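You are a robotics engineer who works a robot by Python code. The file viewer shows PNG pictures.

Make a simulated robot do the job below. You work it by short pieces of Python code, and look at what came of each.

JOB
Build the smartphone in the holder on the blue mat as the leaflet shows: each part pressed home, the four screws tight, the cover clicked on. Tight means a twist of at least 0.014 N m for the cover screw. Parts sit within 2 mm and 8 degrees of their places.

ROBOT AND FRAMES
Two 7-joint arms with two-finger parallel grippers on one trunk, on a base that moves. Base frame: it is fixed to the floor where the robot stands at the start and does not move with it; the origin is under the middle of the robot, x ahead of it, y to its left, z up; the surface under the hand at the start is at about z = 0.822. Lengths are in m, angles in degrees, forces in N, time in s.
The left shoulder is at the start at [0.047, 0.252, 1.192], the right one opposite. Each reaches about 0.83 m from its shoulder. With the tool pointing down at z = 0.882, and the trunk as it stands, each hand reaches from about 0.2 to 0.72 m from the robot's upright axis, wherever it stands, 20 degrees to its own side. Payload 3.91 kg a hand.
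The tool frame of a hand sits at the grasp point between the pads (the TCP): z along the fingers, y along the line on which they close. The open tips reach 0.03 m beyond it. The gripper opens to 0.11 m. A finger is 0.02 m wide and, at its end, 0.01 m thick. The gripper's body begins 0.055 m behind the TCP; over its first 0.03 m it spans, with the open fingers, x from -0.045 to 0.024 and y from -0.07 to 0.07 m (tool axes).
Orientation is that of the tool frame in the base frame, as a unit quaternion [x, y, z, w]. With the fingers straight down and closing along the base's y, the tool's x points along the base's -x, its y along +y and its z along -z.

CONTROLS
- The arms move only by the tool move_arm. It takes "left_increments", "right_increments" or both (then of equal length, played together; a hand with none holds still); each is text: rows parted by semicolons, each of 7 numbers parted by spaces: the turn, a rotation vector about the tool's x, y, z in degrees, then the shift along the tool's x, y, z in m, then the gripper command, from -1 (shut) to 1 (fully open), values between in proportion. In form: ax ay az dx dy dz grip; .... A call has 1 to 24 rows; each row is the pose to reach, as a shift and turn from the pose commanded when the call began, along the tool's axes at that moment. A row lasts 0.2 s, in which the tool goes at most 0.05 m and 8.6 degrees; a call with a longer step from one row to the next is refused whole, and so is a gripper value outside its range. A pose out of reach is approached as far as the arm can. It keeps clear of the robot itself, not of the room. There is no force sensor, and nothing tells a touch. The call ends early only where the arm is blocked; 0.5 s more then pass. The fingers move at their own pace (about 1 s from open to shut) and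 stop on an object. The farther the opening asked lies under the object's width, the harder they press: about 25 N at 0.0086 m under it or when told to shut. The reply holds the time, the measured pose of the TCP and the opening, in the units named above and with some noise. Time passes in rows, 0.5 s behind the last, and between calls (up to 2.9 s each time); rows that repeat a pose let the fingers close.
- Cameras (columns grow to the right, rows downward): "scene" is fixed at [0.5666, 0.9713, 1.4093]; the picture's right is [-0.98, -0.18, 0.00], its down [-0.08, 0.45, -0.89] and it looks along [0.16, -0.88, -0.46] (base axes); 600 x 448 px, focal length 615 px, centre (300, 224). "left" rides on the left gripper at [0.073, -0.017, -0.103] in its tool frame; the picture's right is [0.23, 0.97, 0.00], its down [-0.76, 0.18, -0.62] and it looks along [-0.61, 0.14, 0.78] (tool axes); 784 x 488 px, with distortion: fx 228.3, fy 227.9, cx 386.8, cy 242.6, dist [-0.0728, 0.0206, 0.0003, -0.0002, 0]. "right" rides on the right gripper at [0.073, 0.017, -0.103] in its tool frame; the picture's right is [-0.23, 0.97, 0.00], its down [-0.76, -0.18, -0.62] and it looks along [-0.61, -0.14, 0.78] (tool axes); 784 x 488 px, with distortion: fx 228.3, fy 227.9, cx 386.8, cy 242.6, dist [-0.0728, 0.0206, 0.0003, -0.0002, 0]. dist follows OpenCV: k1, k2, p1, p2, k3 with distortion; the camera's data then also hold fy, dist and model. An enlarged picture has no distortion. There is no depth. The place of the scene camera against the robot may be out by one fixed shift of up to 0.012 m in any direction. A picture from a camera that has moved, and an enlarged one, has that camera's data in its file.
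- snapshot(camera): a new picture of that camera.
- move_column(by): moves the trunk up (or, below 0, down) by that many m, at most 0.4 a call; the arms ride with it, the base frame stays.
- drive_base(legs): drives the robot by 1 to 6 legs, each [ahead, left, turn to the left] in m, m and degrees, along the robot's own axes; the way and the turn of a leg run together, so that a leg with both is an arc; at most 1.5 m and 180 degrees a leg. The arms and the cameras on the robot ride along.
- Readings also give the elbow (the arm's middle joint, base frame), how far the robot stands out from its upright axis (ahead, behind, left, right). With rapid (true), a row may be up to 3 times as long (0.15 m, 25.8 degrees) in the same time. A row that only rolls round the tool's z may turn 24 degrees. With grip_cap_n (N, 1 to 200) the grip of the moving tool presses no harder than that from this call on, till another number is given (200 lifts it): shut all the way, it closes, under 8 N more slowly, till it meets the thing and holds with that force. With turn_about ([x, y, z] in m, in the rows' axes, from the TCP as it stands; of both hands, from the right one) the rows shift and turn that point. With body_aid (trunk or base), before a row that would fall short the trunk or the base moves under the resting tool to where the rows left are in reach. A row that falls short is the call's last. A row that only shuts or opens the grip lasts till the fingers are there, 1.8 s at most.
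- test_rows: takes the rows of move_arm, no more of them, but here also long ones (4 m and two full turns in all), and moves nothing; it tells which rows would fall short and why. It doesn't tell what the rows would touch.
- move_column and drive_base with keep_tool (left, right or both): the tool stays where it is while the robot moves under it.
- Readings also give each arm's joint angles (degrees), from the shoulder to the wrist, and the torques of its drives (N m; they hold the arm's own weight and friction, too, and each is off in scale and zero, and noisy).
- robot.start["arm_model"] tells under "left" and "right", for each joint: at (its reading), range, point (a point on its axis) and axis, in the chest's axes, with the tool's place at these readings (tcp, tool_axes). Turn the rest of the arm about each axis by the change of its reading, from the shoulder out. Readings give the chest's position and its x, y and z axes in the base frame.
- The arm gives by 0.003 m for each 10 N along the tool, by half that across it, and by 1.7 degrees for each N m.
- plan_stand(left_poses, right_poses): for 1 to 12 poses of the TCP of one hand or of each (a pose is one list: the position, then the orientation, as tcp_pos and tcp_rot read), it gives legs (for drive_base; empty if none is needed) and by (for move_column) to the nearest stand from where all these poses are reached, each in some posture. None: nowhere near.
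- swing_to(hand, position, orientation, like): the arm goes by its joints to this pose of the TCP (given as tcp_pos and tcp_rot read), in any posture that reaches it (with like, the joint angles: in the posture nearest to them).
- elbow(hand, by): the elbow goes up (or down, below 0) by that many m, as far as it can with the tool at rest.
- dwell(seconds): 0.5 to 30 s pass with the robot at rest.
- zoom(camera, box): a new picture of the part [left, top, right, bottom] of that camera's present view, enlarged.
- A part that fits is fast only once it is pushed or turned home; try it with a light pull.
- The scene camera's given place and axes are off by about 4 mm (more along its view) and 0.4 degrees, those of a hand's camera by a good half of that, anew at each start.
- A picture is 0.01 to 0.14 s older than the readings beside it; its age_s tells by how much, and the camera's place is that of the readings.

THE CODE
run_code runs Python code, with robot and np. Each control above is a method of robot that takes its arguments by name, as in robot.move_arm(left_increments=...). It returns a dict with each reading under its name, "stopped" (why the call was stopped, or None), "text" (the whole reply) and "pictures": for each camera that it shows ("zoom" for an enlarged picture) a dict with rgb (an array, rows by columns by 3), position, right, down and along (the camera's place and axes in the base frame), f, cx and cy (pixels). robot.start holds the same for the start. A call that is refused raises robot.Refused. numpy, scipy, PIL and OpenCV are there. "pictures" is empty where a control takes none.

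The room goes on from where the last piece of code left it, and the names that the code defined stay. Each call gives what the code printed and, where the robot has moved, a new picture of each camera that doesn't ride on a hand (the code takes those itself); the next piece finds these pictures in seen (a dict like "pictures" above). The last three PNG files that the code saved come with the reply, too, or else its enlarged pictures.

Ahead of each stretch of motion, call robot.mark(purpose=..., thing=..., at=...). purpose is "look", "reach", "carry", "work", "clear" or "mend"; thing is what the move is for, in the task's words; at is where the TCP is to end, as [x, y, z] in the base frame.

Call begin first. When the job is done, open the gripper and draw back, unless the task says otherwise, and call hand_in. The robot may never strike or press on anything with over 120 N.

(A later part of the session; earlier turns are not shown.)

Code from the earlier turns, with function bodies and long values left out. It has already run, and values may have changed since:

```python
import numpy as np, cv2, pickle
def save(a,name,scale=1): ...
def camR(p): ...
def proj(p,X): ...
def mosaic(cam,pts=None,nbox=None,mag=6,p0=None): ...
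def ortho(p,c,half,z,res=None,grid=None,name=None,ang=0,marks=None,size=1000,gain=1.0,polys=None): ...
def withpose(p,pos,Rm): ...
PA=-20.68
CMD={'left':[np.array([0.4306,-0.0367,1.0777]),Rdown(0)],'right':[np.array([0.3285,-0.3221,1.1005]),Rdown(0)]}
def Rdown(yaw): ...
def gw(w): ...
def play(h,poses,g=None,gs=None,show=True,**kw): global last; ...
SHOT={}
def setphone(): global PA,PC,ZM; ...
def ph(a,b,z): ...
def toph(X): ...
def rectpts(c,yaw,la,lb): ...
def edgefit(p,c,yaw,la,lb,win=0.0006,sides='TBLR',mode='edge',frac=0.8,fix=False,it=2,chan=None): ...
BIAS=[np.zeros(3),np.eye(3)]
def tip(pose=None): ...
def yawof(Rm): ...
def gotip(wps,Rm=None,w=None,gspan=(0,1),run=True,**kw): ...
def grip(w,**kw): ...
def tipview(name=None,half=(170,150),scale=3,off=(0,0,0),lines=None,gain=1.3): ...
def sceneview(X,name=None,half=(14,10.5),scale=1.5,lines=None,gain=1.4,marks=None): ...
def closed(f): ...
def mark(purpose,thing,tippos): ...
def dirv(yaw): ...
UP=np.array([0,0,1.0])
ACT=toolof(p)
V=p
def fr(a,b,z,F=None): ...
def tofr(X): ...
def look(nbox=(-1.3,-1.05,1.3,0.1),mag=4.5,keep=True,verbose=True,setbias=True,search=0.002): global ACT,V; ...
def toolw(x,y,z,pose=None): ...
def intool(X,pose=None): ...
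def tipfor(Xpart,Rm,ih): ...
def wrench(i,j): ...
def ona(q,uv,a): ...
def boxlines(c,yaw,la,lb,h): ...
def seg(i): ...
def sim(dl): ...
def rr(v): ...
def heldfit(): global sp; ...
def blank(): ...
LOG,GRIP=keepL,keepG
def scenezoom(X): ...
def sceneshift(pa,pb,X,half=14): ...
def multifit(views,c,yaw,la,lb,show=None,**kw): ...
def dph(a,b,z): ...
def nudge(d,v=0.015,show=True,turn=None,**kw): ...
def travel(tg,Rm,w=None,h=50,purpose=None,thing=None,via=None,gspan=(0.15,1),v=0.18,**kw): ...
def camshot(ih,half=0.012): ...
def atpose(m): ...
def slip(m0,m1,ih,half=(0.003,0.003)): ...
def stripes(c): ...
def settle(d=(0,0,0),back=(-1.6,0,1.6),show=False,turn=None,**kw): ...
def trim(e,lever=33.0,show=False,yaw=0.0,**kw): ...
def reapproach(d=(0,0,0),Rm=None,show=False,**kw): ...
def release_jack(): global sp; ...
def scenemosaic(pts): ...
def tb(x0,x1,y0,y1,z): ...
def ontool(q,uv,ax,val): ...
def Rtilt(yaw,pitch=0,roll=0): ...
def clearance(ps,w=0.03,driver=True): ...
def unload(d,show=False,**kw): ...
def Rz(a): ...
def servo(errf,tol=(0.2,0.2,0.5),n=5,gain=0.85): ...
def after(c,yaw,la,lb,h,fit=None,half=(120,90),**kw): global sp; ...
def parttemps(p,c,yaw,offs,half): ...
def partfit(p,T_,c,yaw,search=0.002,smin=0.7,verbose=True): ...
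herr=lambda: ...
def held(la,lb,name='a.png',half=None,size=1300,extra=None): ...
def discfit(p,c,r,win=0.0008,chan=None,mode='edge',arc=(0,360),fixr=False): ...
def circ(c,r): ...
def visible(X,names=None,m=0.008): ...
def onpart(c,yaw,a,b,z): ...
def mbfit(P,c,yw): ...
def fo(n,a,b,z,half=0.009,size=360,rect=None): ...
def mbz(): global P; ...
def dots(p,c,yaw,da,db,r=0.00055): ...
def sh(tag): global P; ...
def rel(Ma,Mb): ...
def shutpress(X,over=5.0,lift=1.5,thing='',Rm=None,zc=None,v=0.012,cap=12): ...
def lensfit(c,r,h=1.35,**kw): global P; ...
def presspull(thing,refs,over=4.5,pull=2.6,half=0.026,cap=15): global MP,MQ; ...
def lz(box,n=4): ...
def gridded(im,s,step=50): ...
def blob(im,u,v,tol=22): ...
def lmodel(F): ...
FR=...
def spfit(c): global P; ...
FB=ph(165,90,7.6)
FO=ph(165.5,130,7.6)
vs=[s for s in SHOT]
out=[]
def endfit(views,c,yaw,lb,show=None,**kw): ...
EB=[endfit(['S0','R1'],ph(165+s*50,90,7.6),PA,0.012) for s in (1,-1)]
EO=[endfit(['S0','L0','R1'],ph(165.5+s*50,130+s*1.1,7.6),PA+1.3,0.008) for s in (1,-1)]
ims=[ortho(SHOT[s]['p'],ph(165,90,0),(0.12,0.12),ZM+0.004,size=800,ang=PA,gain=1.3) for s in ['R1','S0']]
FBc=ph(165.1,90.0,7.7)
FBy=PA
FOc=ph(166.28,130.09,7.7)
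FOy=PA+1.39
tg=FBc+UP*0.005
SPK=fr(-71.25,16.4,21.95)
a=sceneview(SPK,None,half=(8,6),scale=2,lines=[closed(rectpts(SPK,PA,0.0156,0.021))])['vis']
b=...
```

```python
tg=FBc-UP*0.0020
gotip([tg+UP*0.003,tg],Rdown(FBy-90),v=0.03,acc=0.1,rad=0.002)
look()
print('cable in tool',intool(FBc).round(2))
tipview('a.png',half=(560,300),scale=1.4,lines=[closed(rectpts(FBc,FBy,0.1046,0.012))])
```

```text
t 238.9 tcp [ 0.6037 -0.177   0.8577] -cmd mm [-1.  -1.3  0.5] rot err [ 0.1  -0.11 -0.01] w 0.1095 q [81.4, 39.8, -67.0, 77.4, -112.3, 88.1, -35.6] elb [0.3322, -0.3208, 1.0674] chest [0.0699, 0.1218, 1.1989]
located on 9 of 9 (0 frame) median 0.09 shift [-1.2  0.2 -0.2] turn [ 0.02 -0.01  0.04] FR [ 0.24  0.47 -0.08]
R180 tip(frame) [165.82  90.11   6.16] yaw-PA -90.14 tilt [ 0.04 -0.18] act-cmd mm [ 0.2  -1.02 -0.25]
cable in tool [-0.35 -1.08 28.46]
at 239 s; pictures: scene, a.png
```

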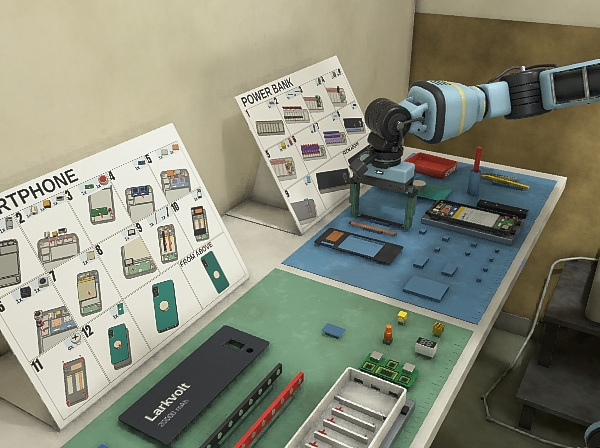

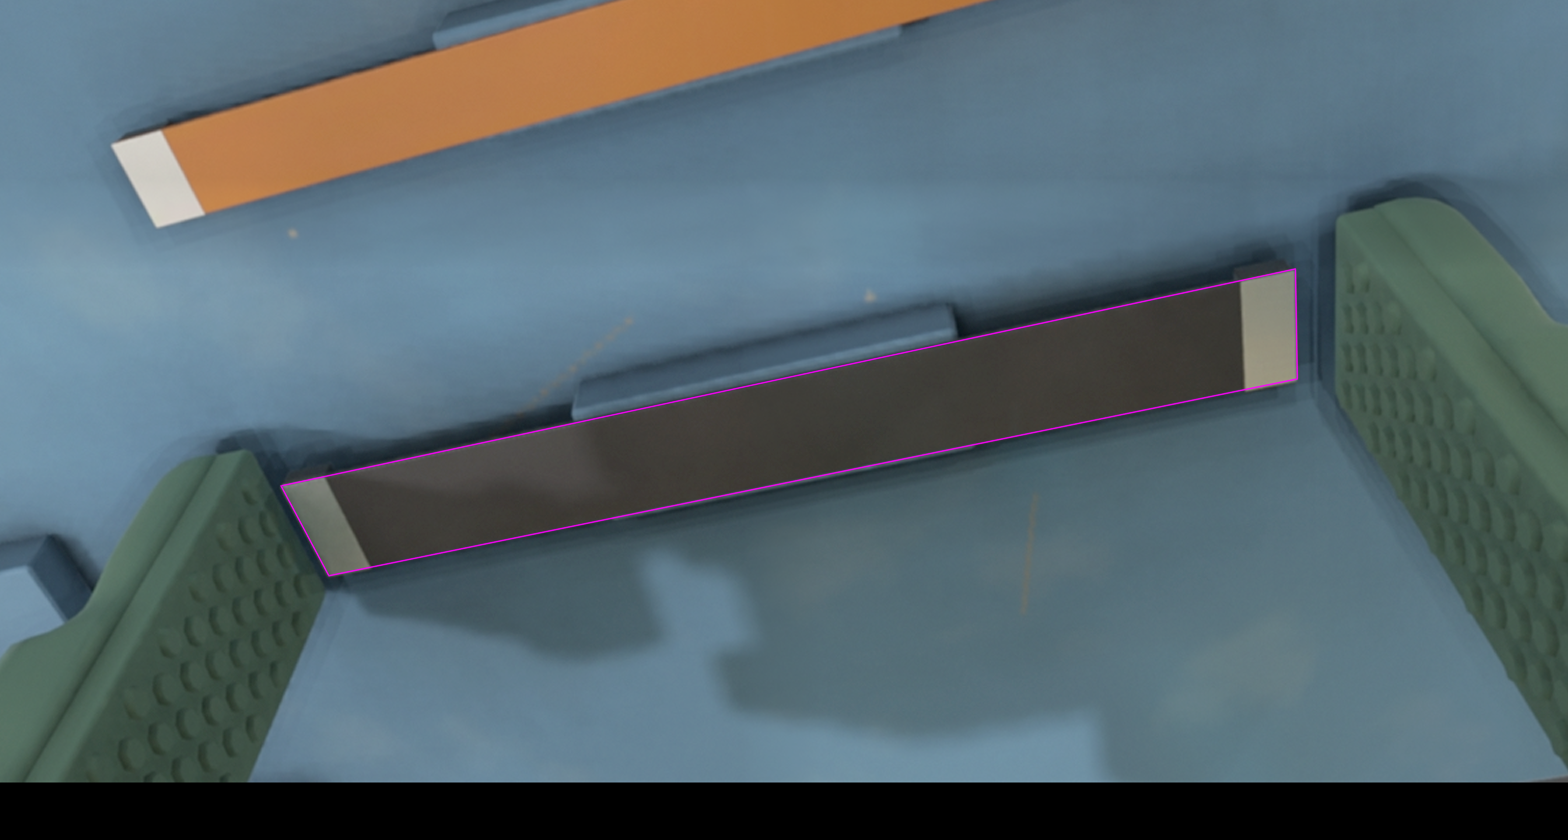

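```python
nudge(dph(-0.4,0,-0.7),show=False)
grip(None,grip_cap_n=8)
look()
def flexfit(c,yaw,lb,p=None,verbose=True,win=0.0009):
    p=p or V; E=[]
    for s in (1,-1):
        f=edgefit(p,c+dirv(yaw)*s*0.04975,yaw,0.0052,lb,win=win,fix=True); f=edgefit(p,f[0],f[1],0.0052,lb,win=0.0004); E.append(f)
    d=E[0][0]-E[1][0]; cc=(E[0][0]+E[1][0])/2; y=np.degrees(np.arctan2(d[1],d[0]))
    if verbose: print('ends fr',tofr(E[0][0]).round(2),tofr(E[1][0]).round(2),'len %.2f'%(np.linalg.norm(d)*1000),'yaw-PA %.2f'%(y-PA),'sizes',[(round(f[2]*1e3,2),round(f[3]*1e3,2)) for f in E])
    return cc,y
c,y=flexfit(FBc+dph(0.7,0,0),FBy,0.012)
IH=intool(c); DY=y-yawof(ACT[1]); print(IH.round(2),DY)
tipview('a.png',half=(560,300),scale=1.4,lines=[closed(rectpts(c,y,0.1046,0.012))])
```

```text
t 240.5 tcp [ 0.604  -0.1758  0.8564] -cmd mm [-0.3 -0.3 -0.1] rot err [ 0.1  -0.11 -0.01] w 0.1042 q [81.3, 39.7, -67.1, 77.3, -112.4, 88.0, -35.6] elb [0.3355, -0.3237, 1.0688] chest [0.0699, 0.1218, 1.1989]
located on 7 of 7 (0 frame) median 0.05 shift [-0.1 -0.5 -0.1] turn [0.   0.01 0.09] FR [ 0.24  0.47 -0.08]
R181 tip(frame) [165.82  90.54   5.08] yaw-PA -90.10 tilt [-0.02 -0.2 ] act-cmd mm [ 0.72 -0.72 -0.63]
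ends fr [215.61  89.46   7.7 ] [115.85  89.64   7.7 ] len 99.77 yaw-PA -0.18 sizes [(np.float64(5.03), np.float64(12.2)), (np.float64(4.95), np.float64(12.21))]
[-0.99 -0.08 27.38] 89.91978267929281
at 241 s; pictures: scene, a.png
```

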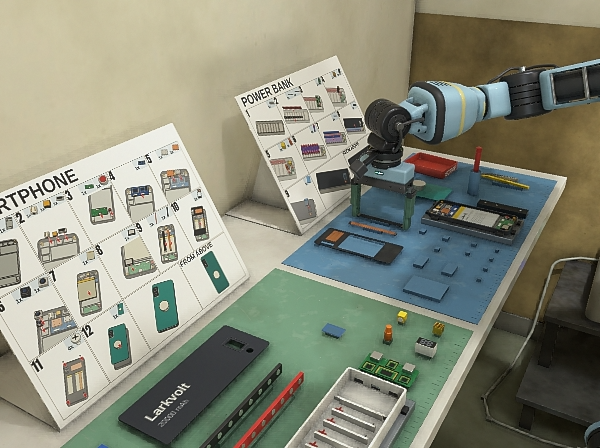

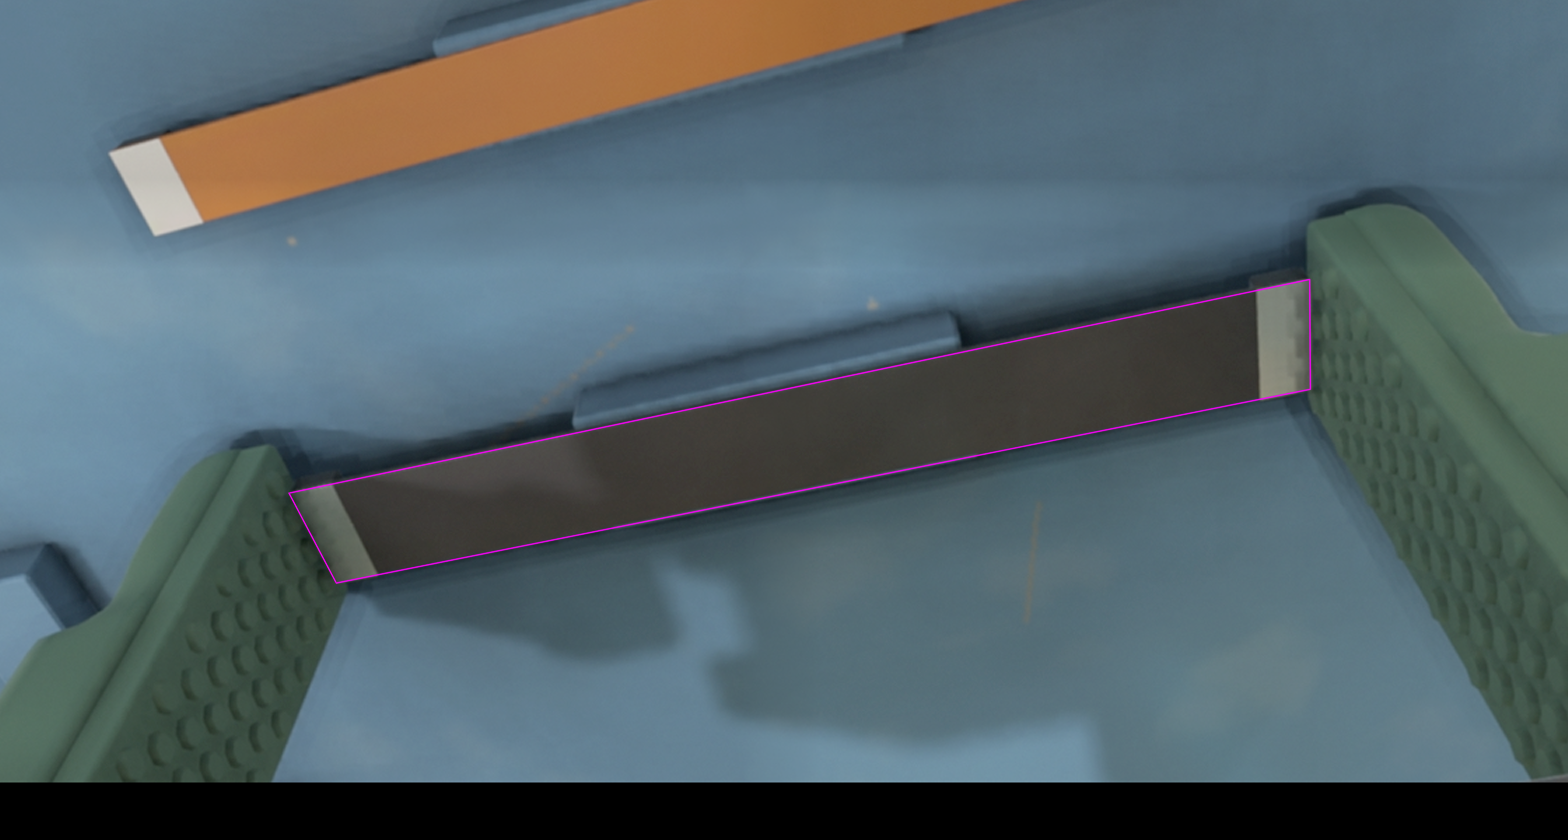

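```python
TGT=(-7.45,6.17); ZT=27.5
Rm=Rdown(PA+FR[2]-DY)
tg=tipfor(fr(*TGT,ZT),Rm,IH)
BIAS[0]=np.array([0.3,0.2,-0.4])/1000
travel(tg,Rm,h=42,purpose='carry',thing='black flex cable')
look()
c,y=flexfit(toolw(*IH),yawof(ACT[1])+DY,0.012)
print(intool(c).round(2))
tipview('a.png',half=(560,300),scale=1.4,lines=[closed(rectpts(c,y,0.1046,0.012)),closed(rectpts(fr(42.5,6.13,18.8),PA,0.004,0.012)),closed(rectpts(fr(-57.3,6.3,18.8),PA,0.004,0.012)),closed(rectpts(fr(42.5,-17.87,18.8),PA,0.004,0.008)),closed(rectpts(fr(-57.3,-17.7,18.8),PA,0.004,0.008))])
```

```text
t 243.0 tcp [ 0.4149 -0.1931  0.8755] -cmd mm [ 1.6 -0.2 -0.6] rot err [-0.09  0.13 -0.12] w 0.1042 q [68.3, 66.3, -65.1, 123.7, -111.3, 87.0, -14.7] elb [0.215, -0.4244, 1.0929] chest [0.07, 0.1219, 1.1989]
located on 15 of 17 (2 frame) median 0.03 shift [ 0.2 -0.5  0.4] turn [-0.03 -0.05 -0.  ] FR [ 0.39  0.36 -0.04]
R182 tip(frame) [-6.07  8.03 24.54] yaw-PA -90.16 tilt [-0.09  0.17] act-cmd mm [ 2.02  0.45 -0.74]
ends fr [43.68  7.07 27.16] [-56.2    7.08  27.16] len 99.87 yaw-PA -0.05 sizes [(np.float64(5.02), np.float64(12.2)), (np.float64(5.03), np.float64(12.25))]
[-0.97 -0.2  27.38]
at 243 s; pictures: scene, a.png
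```

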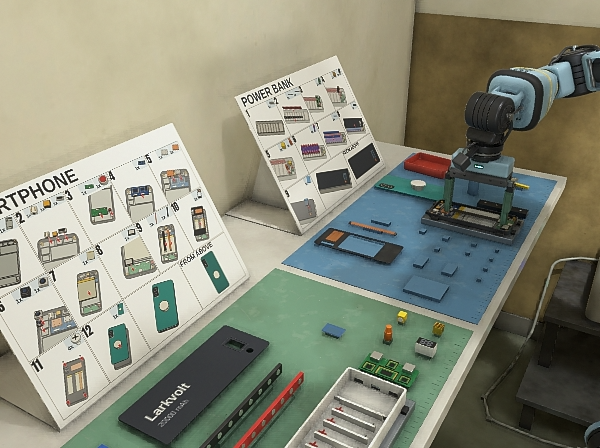

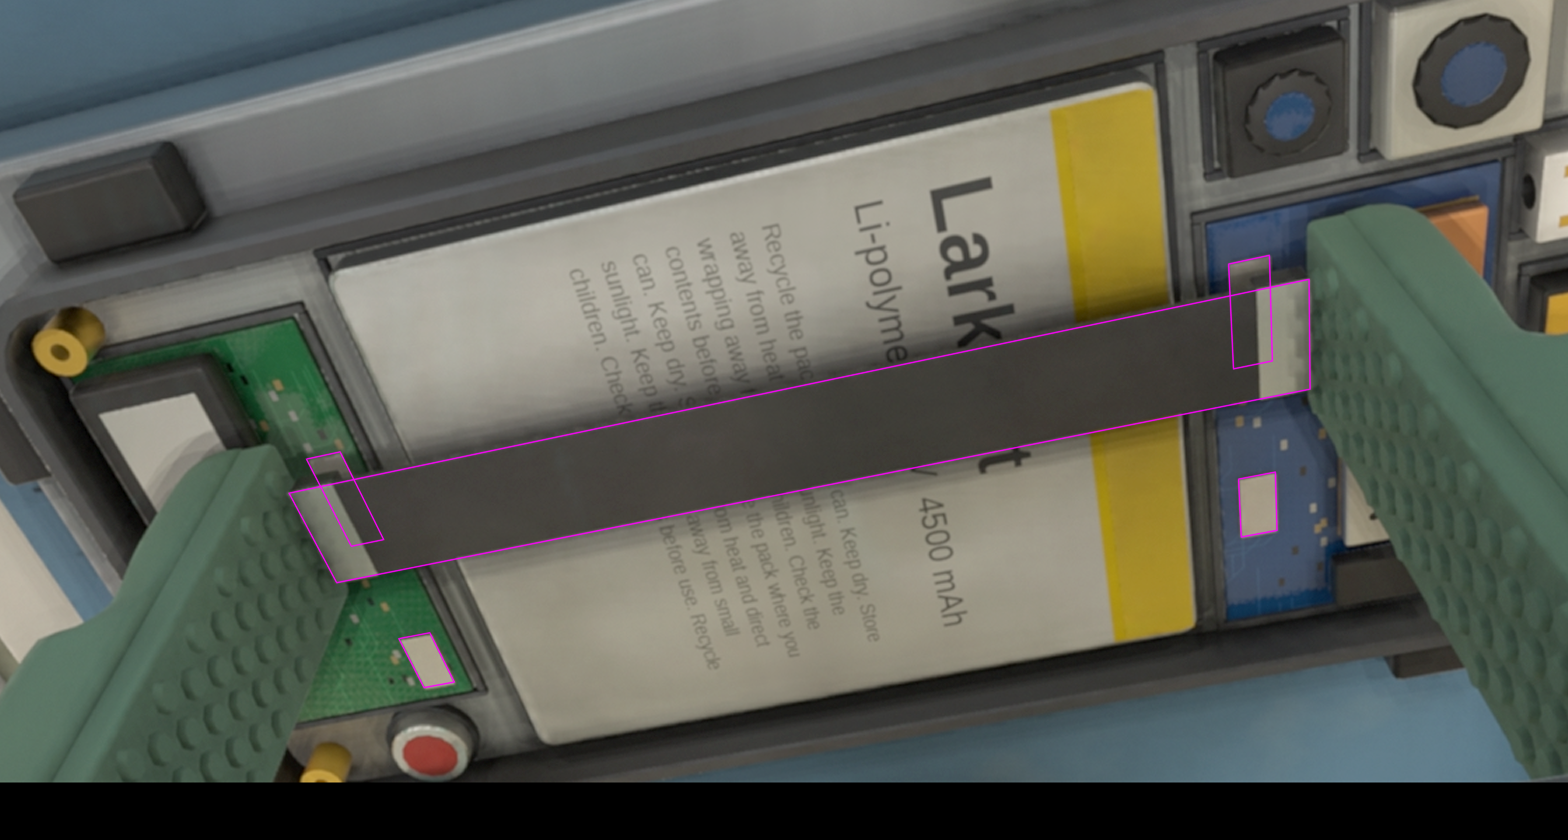

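```python
IH=intool(c); ZT=25.9
print(herr())
for nm,X,h_ in [('W2m',fr(42.5,-17.87,18.8),0.005),('motc',fr(-59.5,-31,20.85),0.004),('lensB',fr(45.55,27.6,23.05),0.004),('lensS',fr(61.5,27.6,23.05),0.005)]:
    pass
servo(herr,tol=(0.4,0.4,0.5),n=3)
```

```text
[-1.1888 -0.904  -1.26  ]
  err [-1.19 -0.9  -1.26] bias [ 2.02  0.45 -0.74] FR [ 0.39  0.36 -0.04]
  err [ 0.62  0.83 -0.96] bias [ 0.93 -0.13  0.03] FR [ 0.37  0.4  -0.04]
  err [ 0.47 -0.42  0.64] bias [ 0.82  0.46 -0.75] FR [ 0.41  0.37 -0.04]
  err [-0.17  0.31 -0.5 ] bias [ 0.88  0.01 -0.15] FR [ 0.41  0.36 -0.04]
at 245 s; pictures: scene, 3496_zoom.png, 3497_zoom.png, 3498_zoom.png
```

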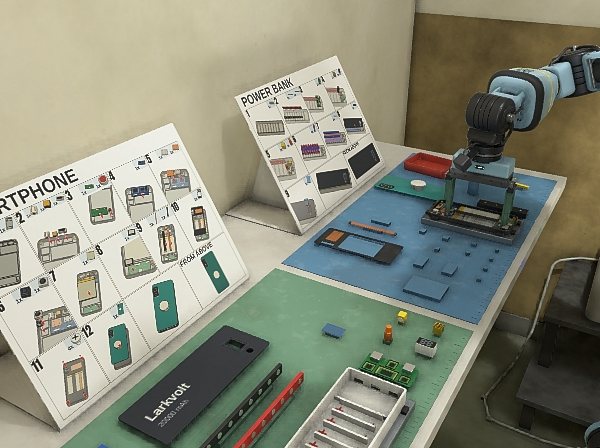

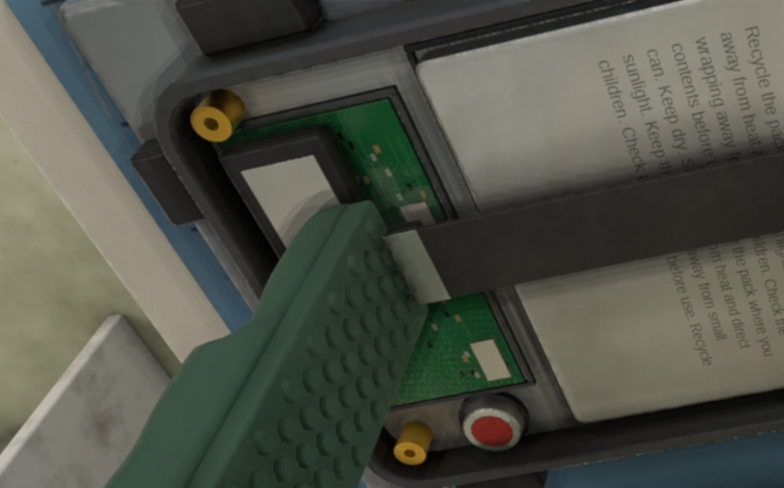

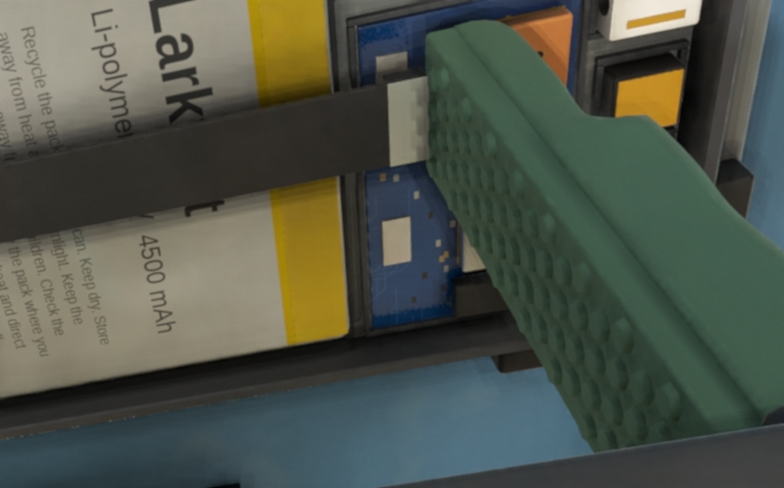

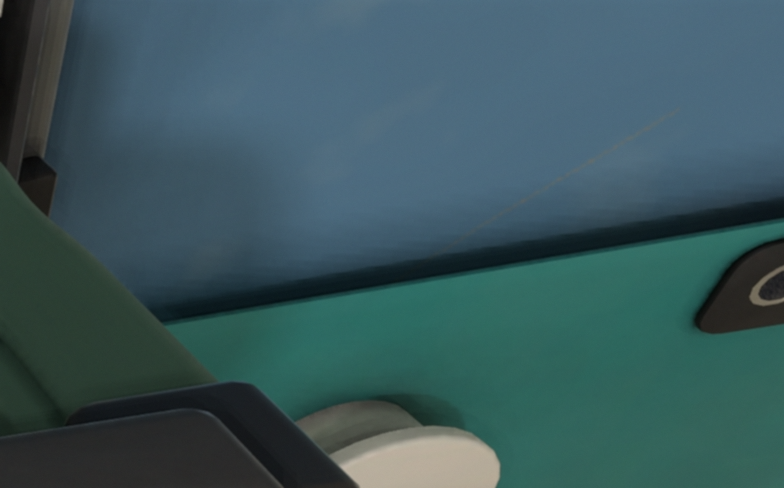

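```python
grip(0.11)
look()
c,y=flexfit(fr(*TGT,22.8),PA,0.012)
def endviews(b,lb,z,name):
    ims=[]
    for a in (42.5,-57.4):
        X=fr(a,b,z); ims.append(sceneview(X,None,half=(6,4.5),scale=2.5,lines=[closed(rectpts(X,PA,0.005,lb))])['vis'])
    save(np.hstack(ims),name)
endviews(6.17,0.012,21.7,'b.png')
tipview('a.png',half=(560,300),scale=1.4,lines=[closed(rectpts(fr(*TGT,21.7),PA+FR[2],0.1048,0.012))])
```

```text
t 245.7 tcp [ 0.4139 -0.1947  0.8755] -cmd mm [ 0.8 -1.4  0.8] rot err [-0.09  0.13 -0.12] w 0.1099 q [68.1, 66.5, -65.0, 123.9, -111.3, 86.7, -14.8] elb [0.2126, -0.4268, 1.0955] chest [0.0699, 0.1218, 1.1989]
located on 17 of 19 (2 frame) median 0.04 shift [ 0.4 -0.2 -0.8] turn [-0.05 -0.08 -0.03] FR [ 0.4   0.36 -0.04]
R186 tip(frame) [-6.97  6.68 23.83] yaw-PA -90.15 tilt [-0.06  0.16] act-cmd mm [ 0.93 -0.16 -0.11]
ends fr [42.84  5.72 22.8 ] [-57.09   5.79  22.8 ] len 99.94 yaw-PA -0.08 sizes [(np.float64(5.13), np.float64(12.19)), (np.float64(5.15), np.float64(12.22))]
at 246 s; pictures: scene, b.png, a.png
```

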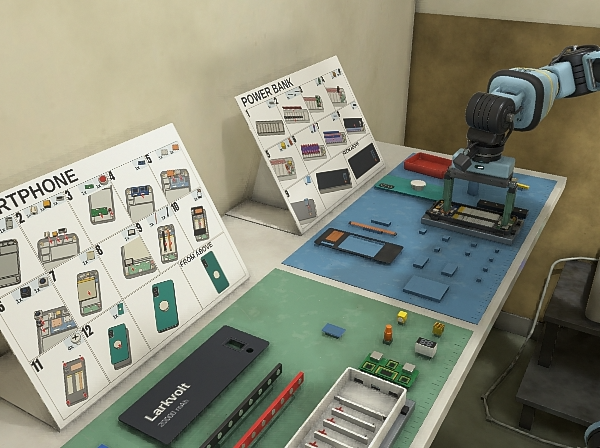

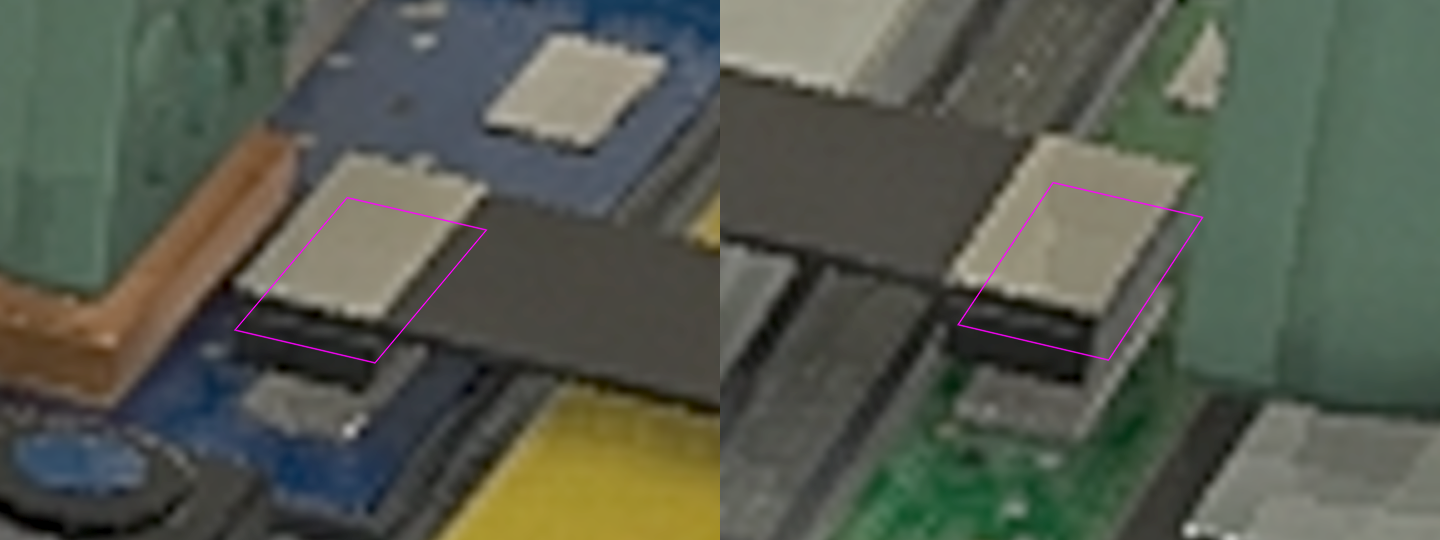

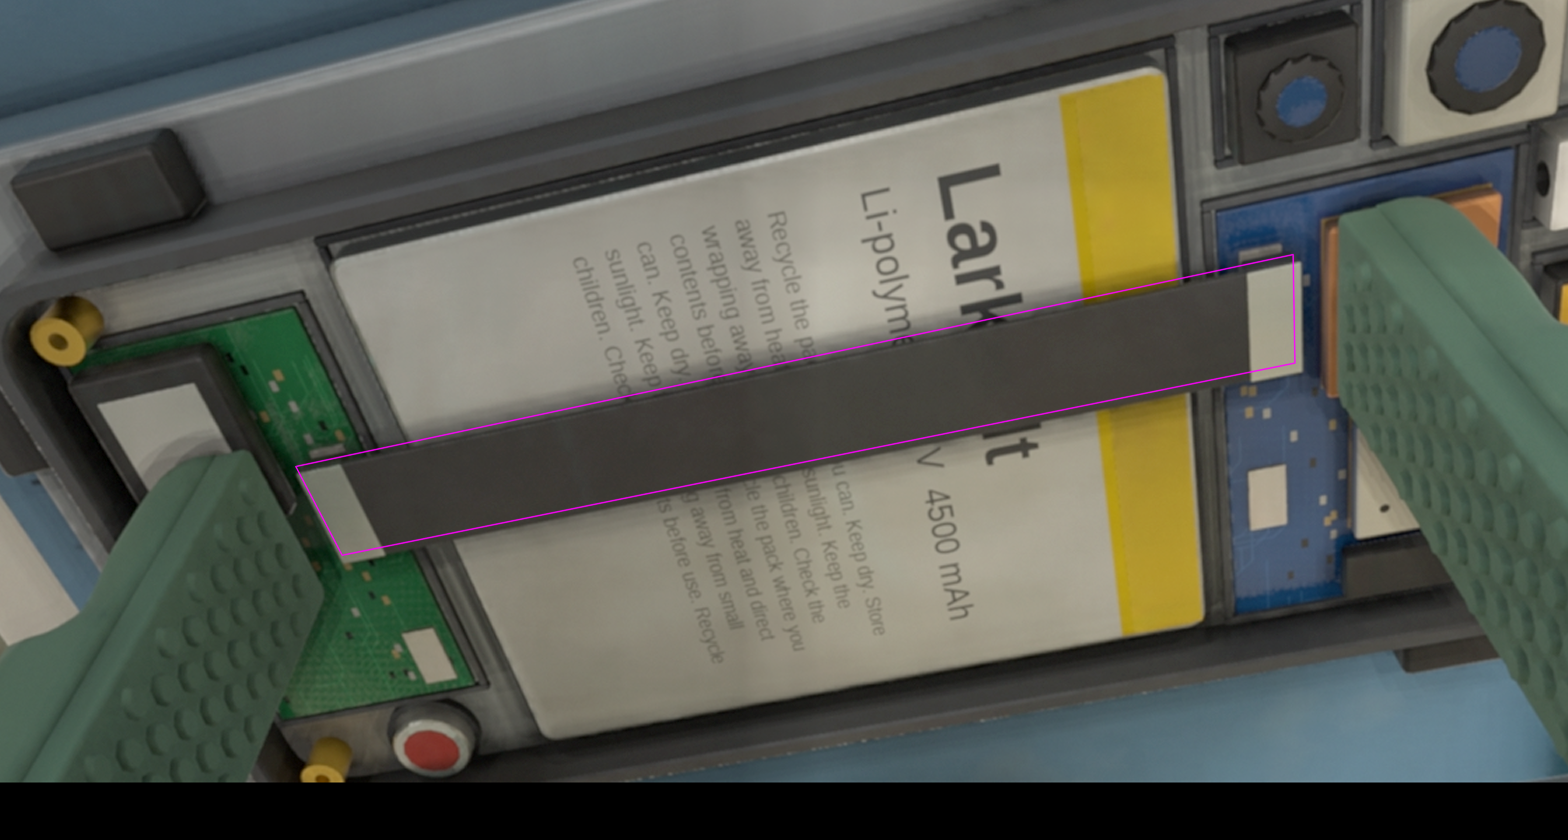

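```python
def plugpress(thing,cen,over=4.5,w=0.086,zc=22.55,lift=1.5):
    t0=tofr(tip()); mark('work',thing,fr(cen[0],cen[1],zc))
    p,Rm=CMD['right']; d=dph(cen[0]-t0[0],0,0)*0.5
    up=p+UP*lift/1000+d
    play('right',[(p+UP*lift/1000,Rm),(up,Rm),(up,Rm),(up,Rm)],gs=[GRIP['right'],GRIP['right'],gw(w),gw(w)],show=False)
    print('w',last['right_width'])
    i0=len(LOG)-1
    nudge(-UP*(t0[2]+lift-zc+over)/1000,v=0.012)
    look(setbias=False); print('wrench',wrench(i0,len(LOG)-1))
plugpress('black flex cable',(-7.1,6.1))
endviews(6.1,0.012,21.7,'b.png')
tipview('a.png',half=(560,300),scale=1.4,lines=[closed(rectpts(fr(-7.3,6.1,21.7),PA+FR[2],0.1048,0.012))])
```

```text
w 0.086
t 249.0 tcp [ 0.4131 -0.1931  0.8742] -cmd mm [0.1 0.2 5.2] rot err [-0.3  -0.16 -0.12] w 0.086 q [67.8, 66.4, -65.1, 123.7, -111.7, 86.6, -14.8] elb [0.2109, -0.4263, 1.0936] chest [0.0674, 0.1198, 1.1992]
located on 17 of 18 (2 frame) median 0.05 shift [-0.5  0.6 -0.1] turn [-0.05  0.01 -0.05] FR [ 0.39  0.43 -0.03]
R187 tip(frame) [-6.94  6.6  22.6 ] yaw-PA -90.15 tilt [-0.21  0.03] act-cmd mm [ 0.94 -0.13  4.44]
wrench [  2.7635   1.1654 -15.0342]
at 249 s; pictures: scene, b.png, a.png
```

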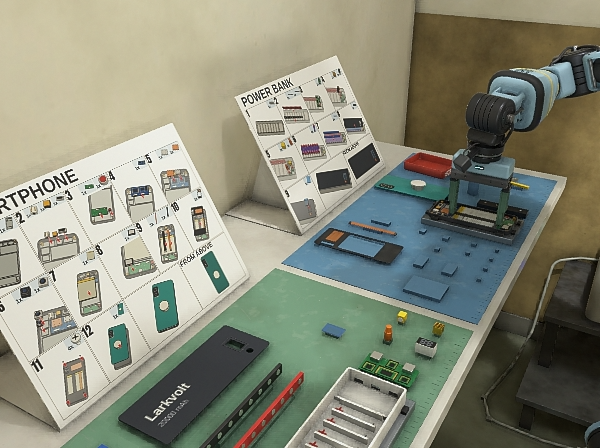

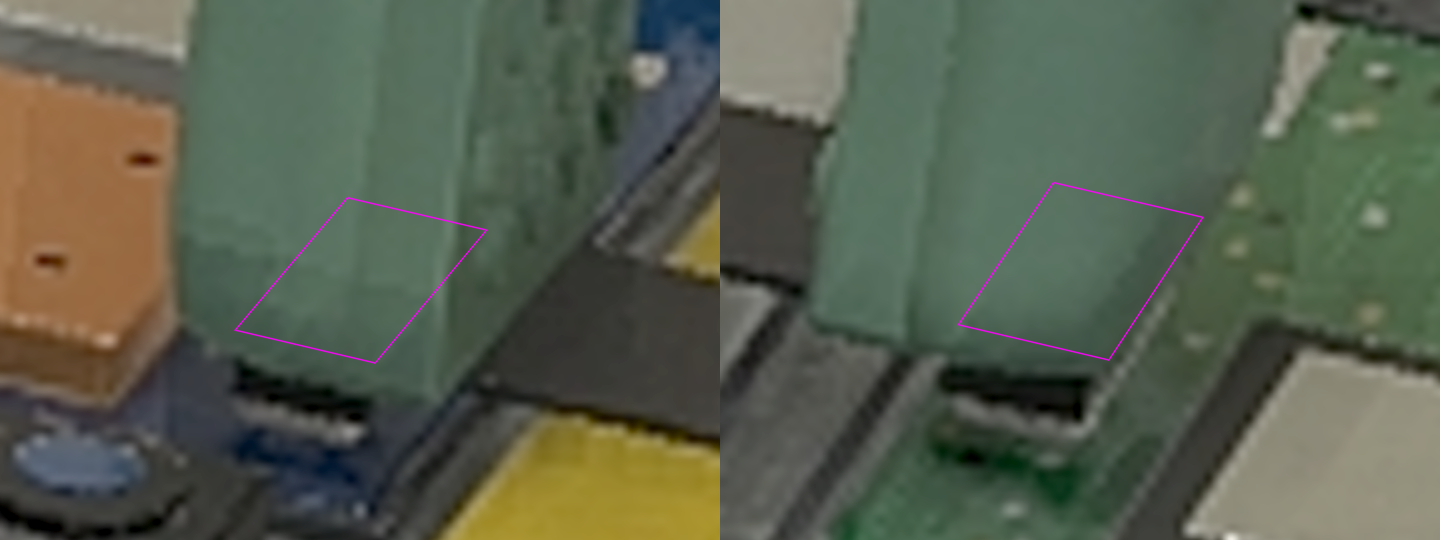

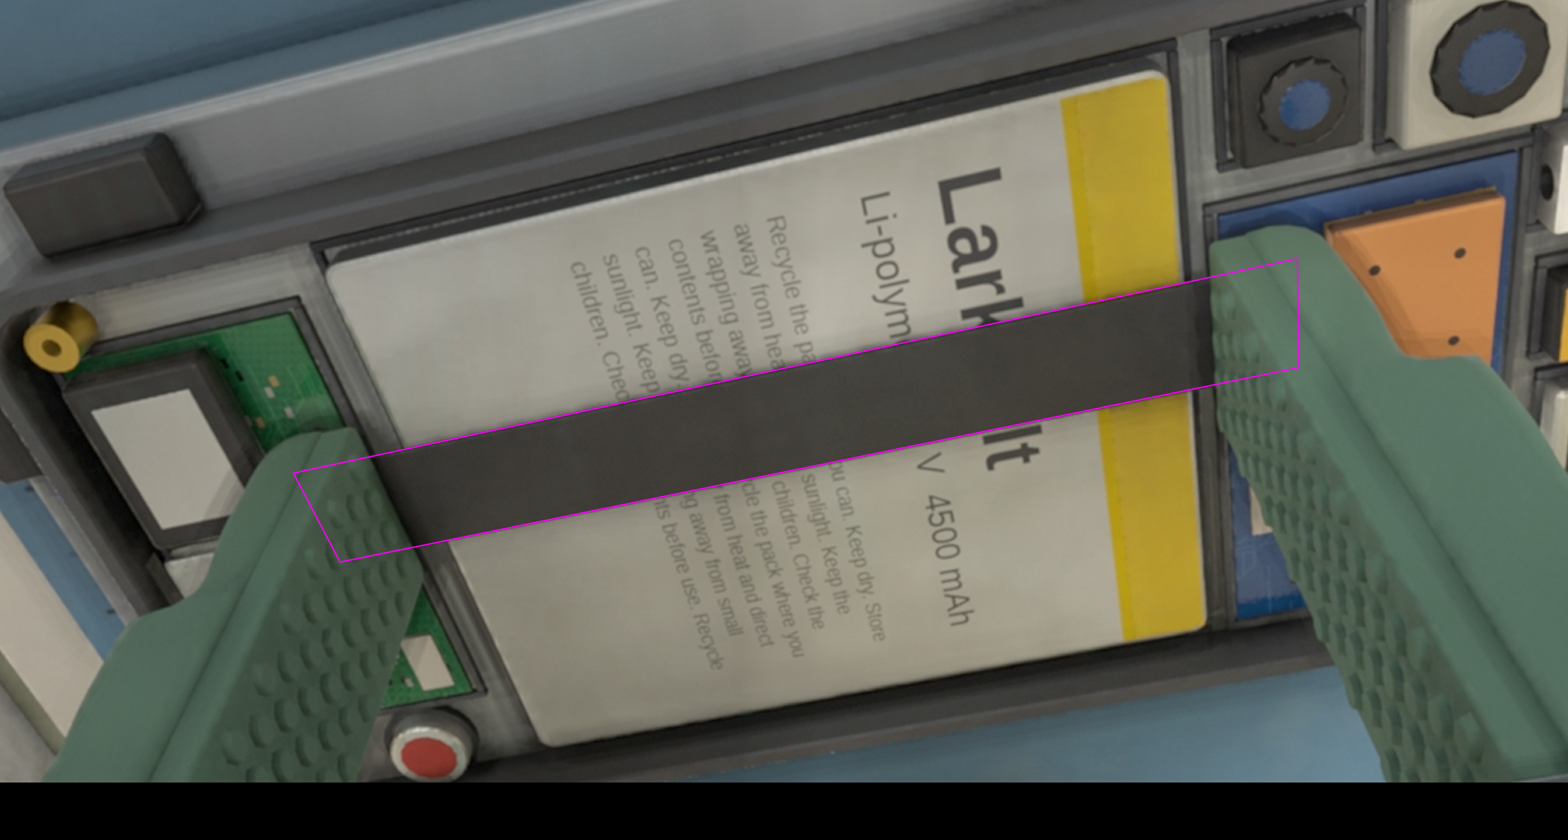

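```python
tg=FOc-UP*0.0018
mark('reach','orange flex cable',tg)
unload(0.0045)
BIAS[0]=np.array([-0.6,-0.9,-0.6])/1000
travel(tg,Rdown(FOy-90),w=0.11,h=42,gspan=(0.15,1),rad=0.016)
look()
c,y=flexfit(FOc,FOy,0.008)
print('cable in tool',intool(c).round(2))
endviews(6.1,0.012,21.7,'b.png')
tipview('a.png',half=(560,300),scale=1.4,lines=[closed(rectpts(c,y,0.1046,0.008))])
```

```text
t 252.1 tcp [ 0.6208 -0.1381  0.8586] -cmd mm [1.1 0.5 1.3] rot err [ 0.01  0.26 -0.  ] w 0.1102 q [83.1, 33.5, -67.7, 72.7, -113.2, 89.0, -35.8] elb [0.352, -0.2905, 1.0655] chest [0.07, 0.121, 1.1981]
located on 6 of 6 (0 frame) median 0.07 shift [-1.2 -0.7  0.4] turn [ 0.01 -0.01 -0.12] FR [ 0.39  0.43 -0.03]
R188 tip(frame) [166.46 131.32   7.16] yaw-PA -88.54 tilt [0.03 0.2 ] act-cmd mm [0.66 0.31 0.66]
ends fr [215.67 130.82   7.7 ] [115.91 128.49   7.7 ] len 99.79 yaw-PA 1.30 sizes [(np.float64(5.08), np.float64(8.18)), (np.float64(5.08), np.float64(8.22))]
cable in tool [-1.64 -0.72 29.47]
at 252 s; pictures: scene, b.png, a.png
```

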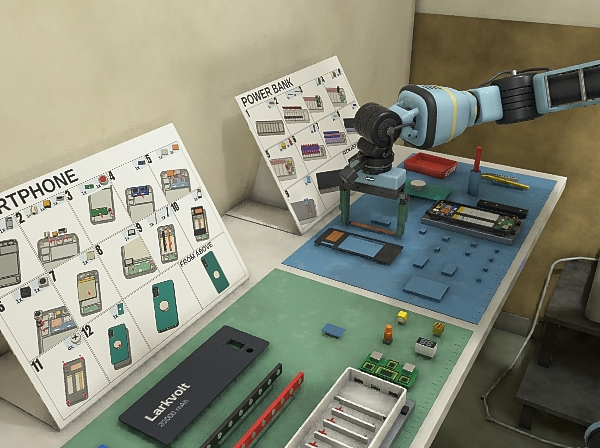

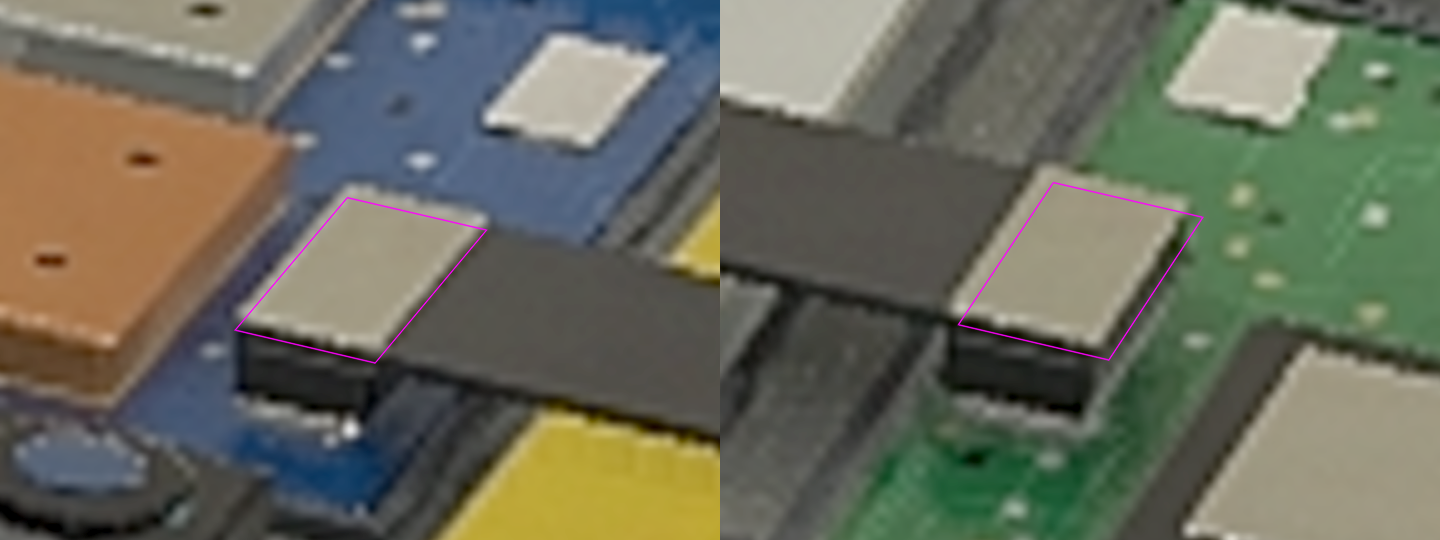

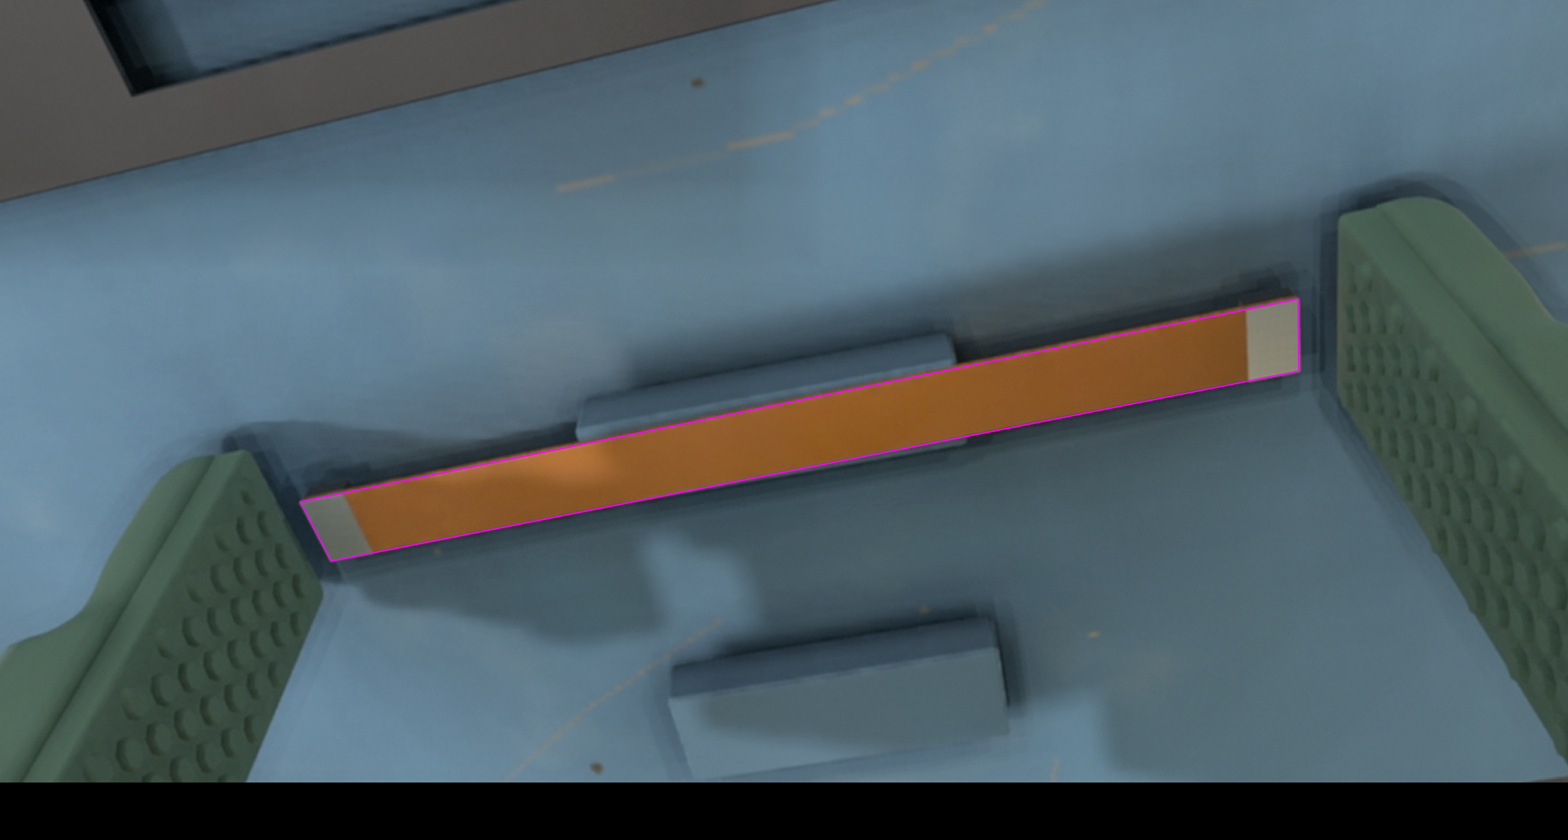

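```python
nudge(dph(-0.4,-0.6,-1.6),show=False)
grip(None,grip_cap_n=8)
look()
c,y=flexfit(FOc,FOy,0.008)
IH=intool(c); DY=y-yawof(ACT[1]); print(IH.round(2),DY)
# the mid-frame is in view from here: keep a sharp picture of it
MFW=np.array([0.645,-0.065,ZM+0.008])
PMF=mosaic('right',nbox=[-1.6,-1.1,1.6,-0.2],mag=4); PMF=withpose(PMF,V['position'],camR(V))
save(ortho(PMF,ph(160,205,8),(0.095,0.05),ZM+0.008,size=950,ang=PA,gain=1.3),'b.png')
tipview('a.png',half=(560,300),scale=1.4,lines=[closed(rectpts(c,y,0.1046,0.008))])
```

```text
t 254.0 tcp [ 0.6195 -0.1398  0.8567] -cmd mm [ 0.4 -0.7  1. ] rot err [ 0.07  0.17 -0.  ] w 0.1042 q [82.9, 33.6, -67.8, 72.5, -113.3, 88.7, -36.0] elb [0.3526, -0.2916, 1.0653] chest [0.0699, 0.1209, 1.1981]
located on 5 of 5 (0 frame) median 0.07 shift [-0.6 -0.6  0.1] turn [ 0.01 -0.01 -0.03] FR [ 0.39  0.43 -0.03]
R189 tip(frame) [167.02 130.17   5.26] yaw-PA -88.57 tilt [0.04 0.13] act-cmd mm [ 1.33 -0.54  0.36]
ends fr [215.32 131.03   7.7 ] [114.86 128.63   7.7 ] len 100.48 yaw-PA 1.34 sizes [(np.float64(5.09), np.float64(8.28)), (np.float64(4.65), np.float64(8.04))]
[-0.29 -1.95 27.57] 89.90853984635007
at 254 s; pictures: scene, b.png, a.png
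```

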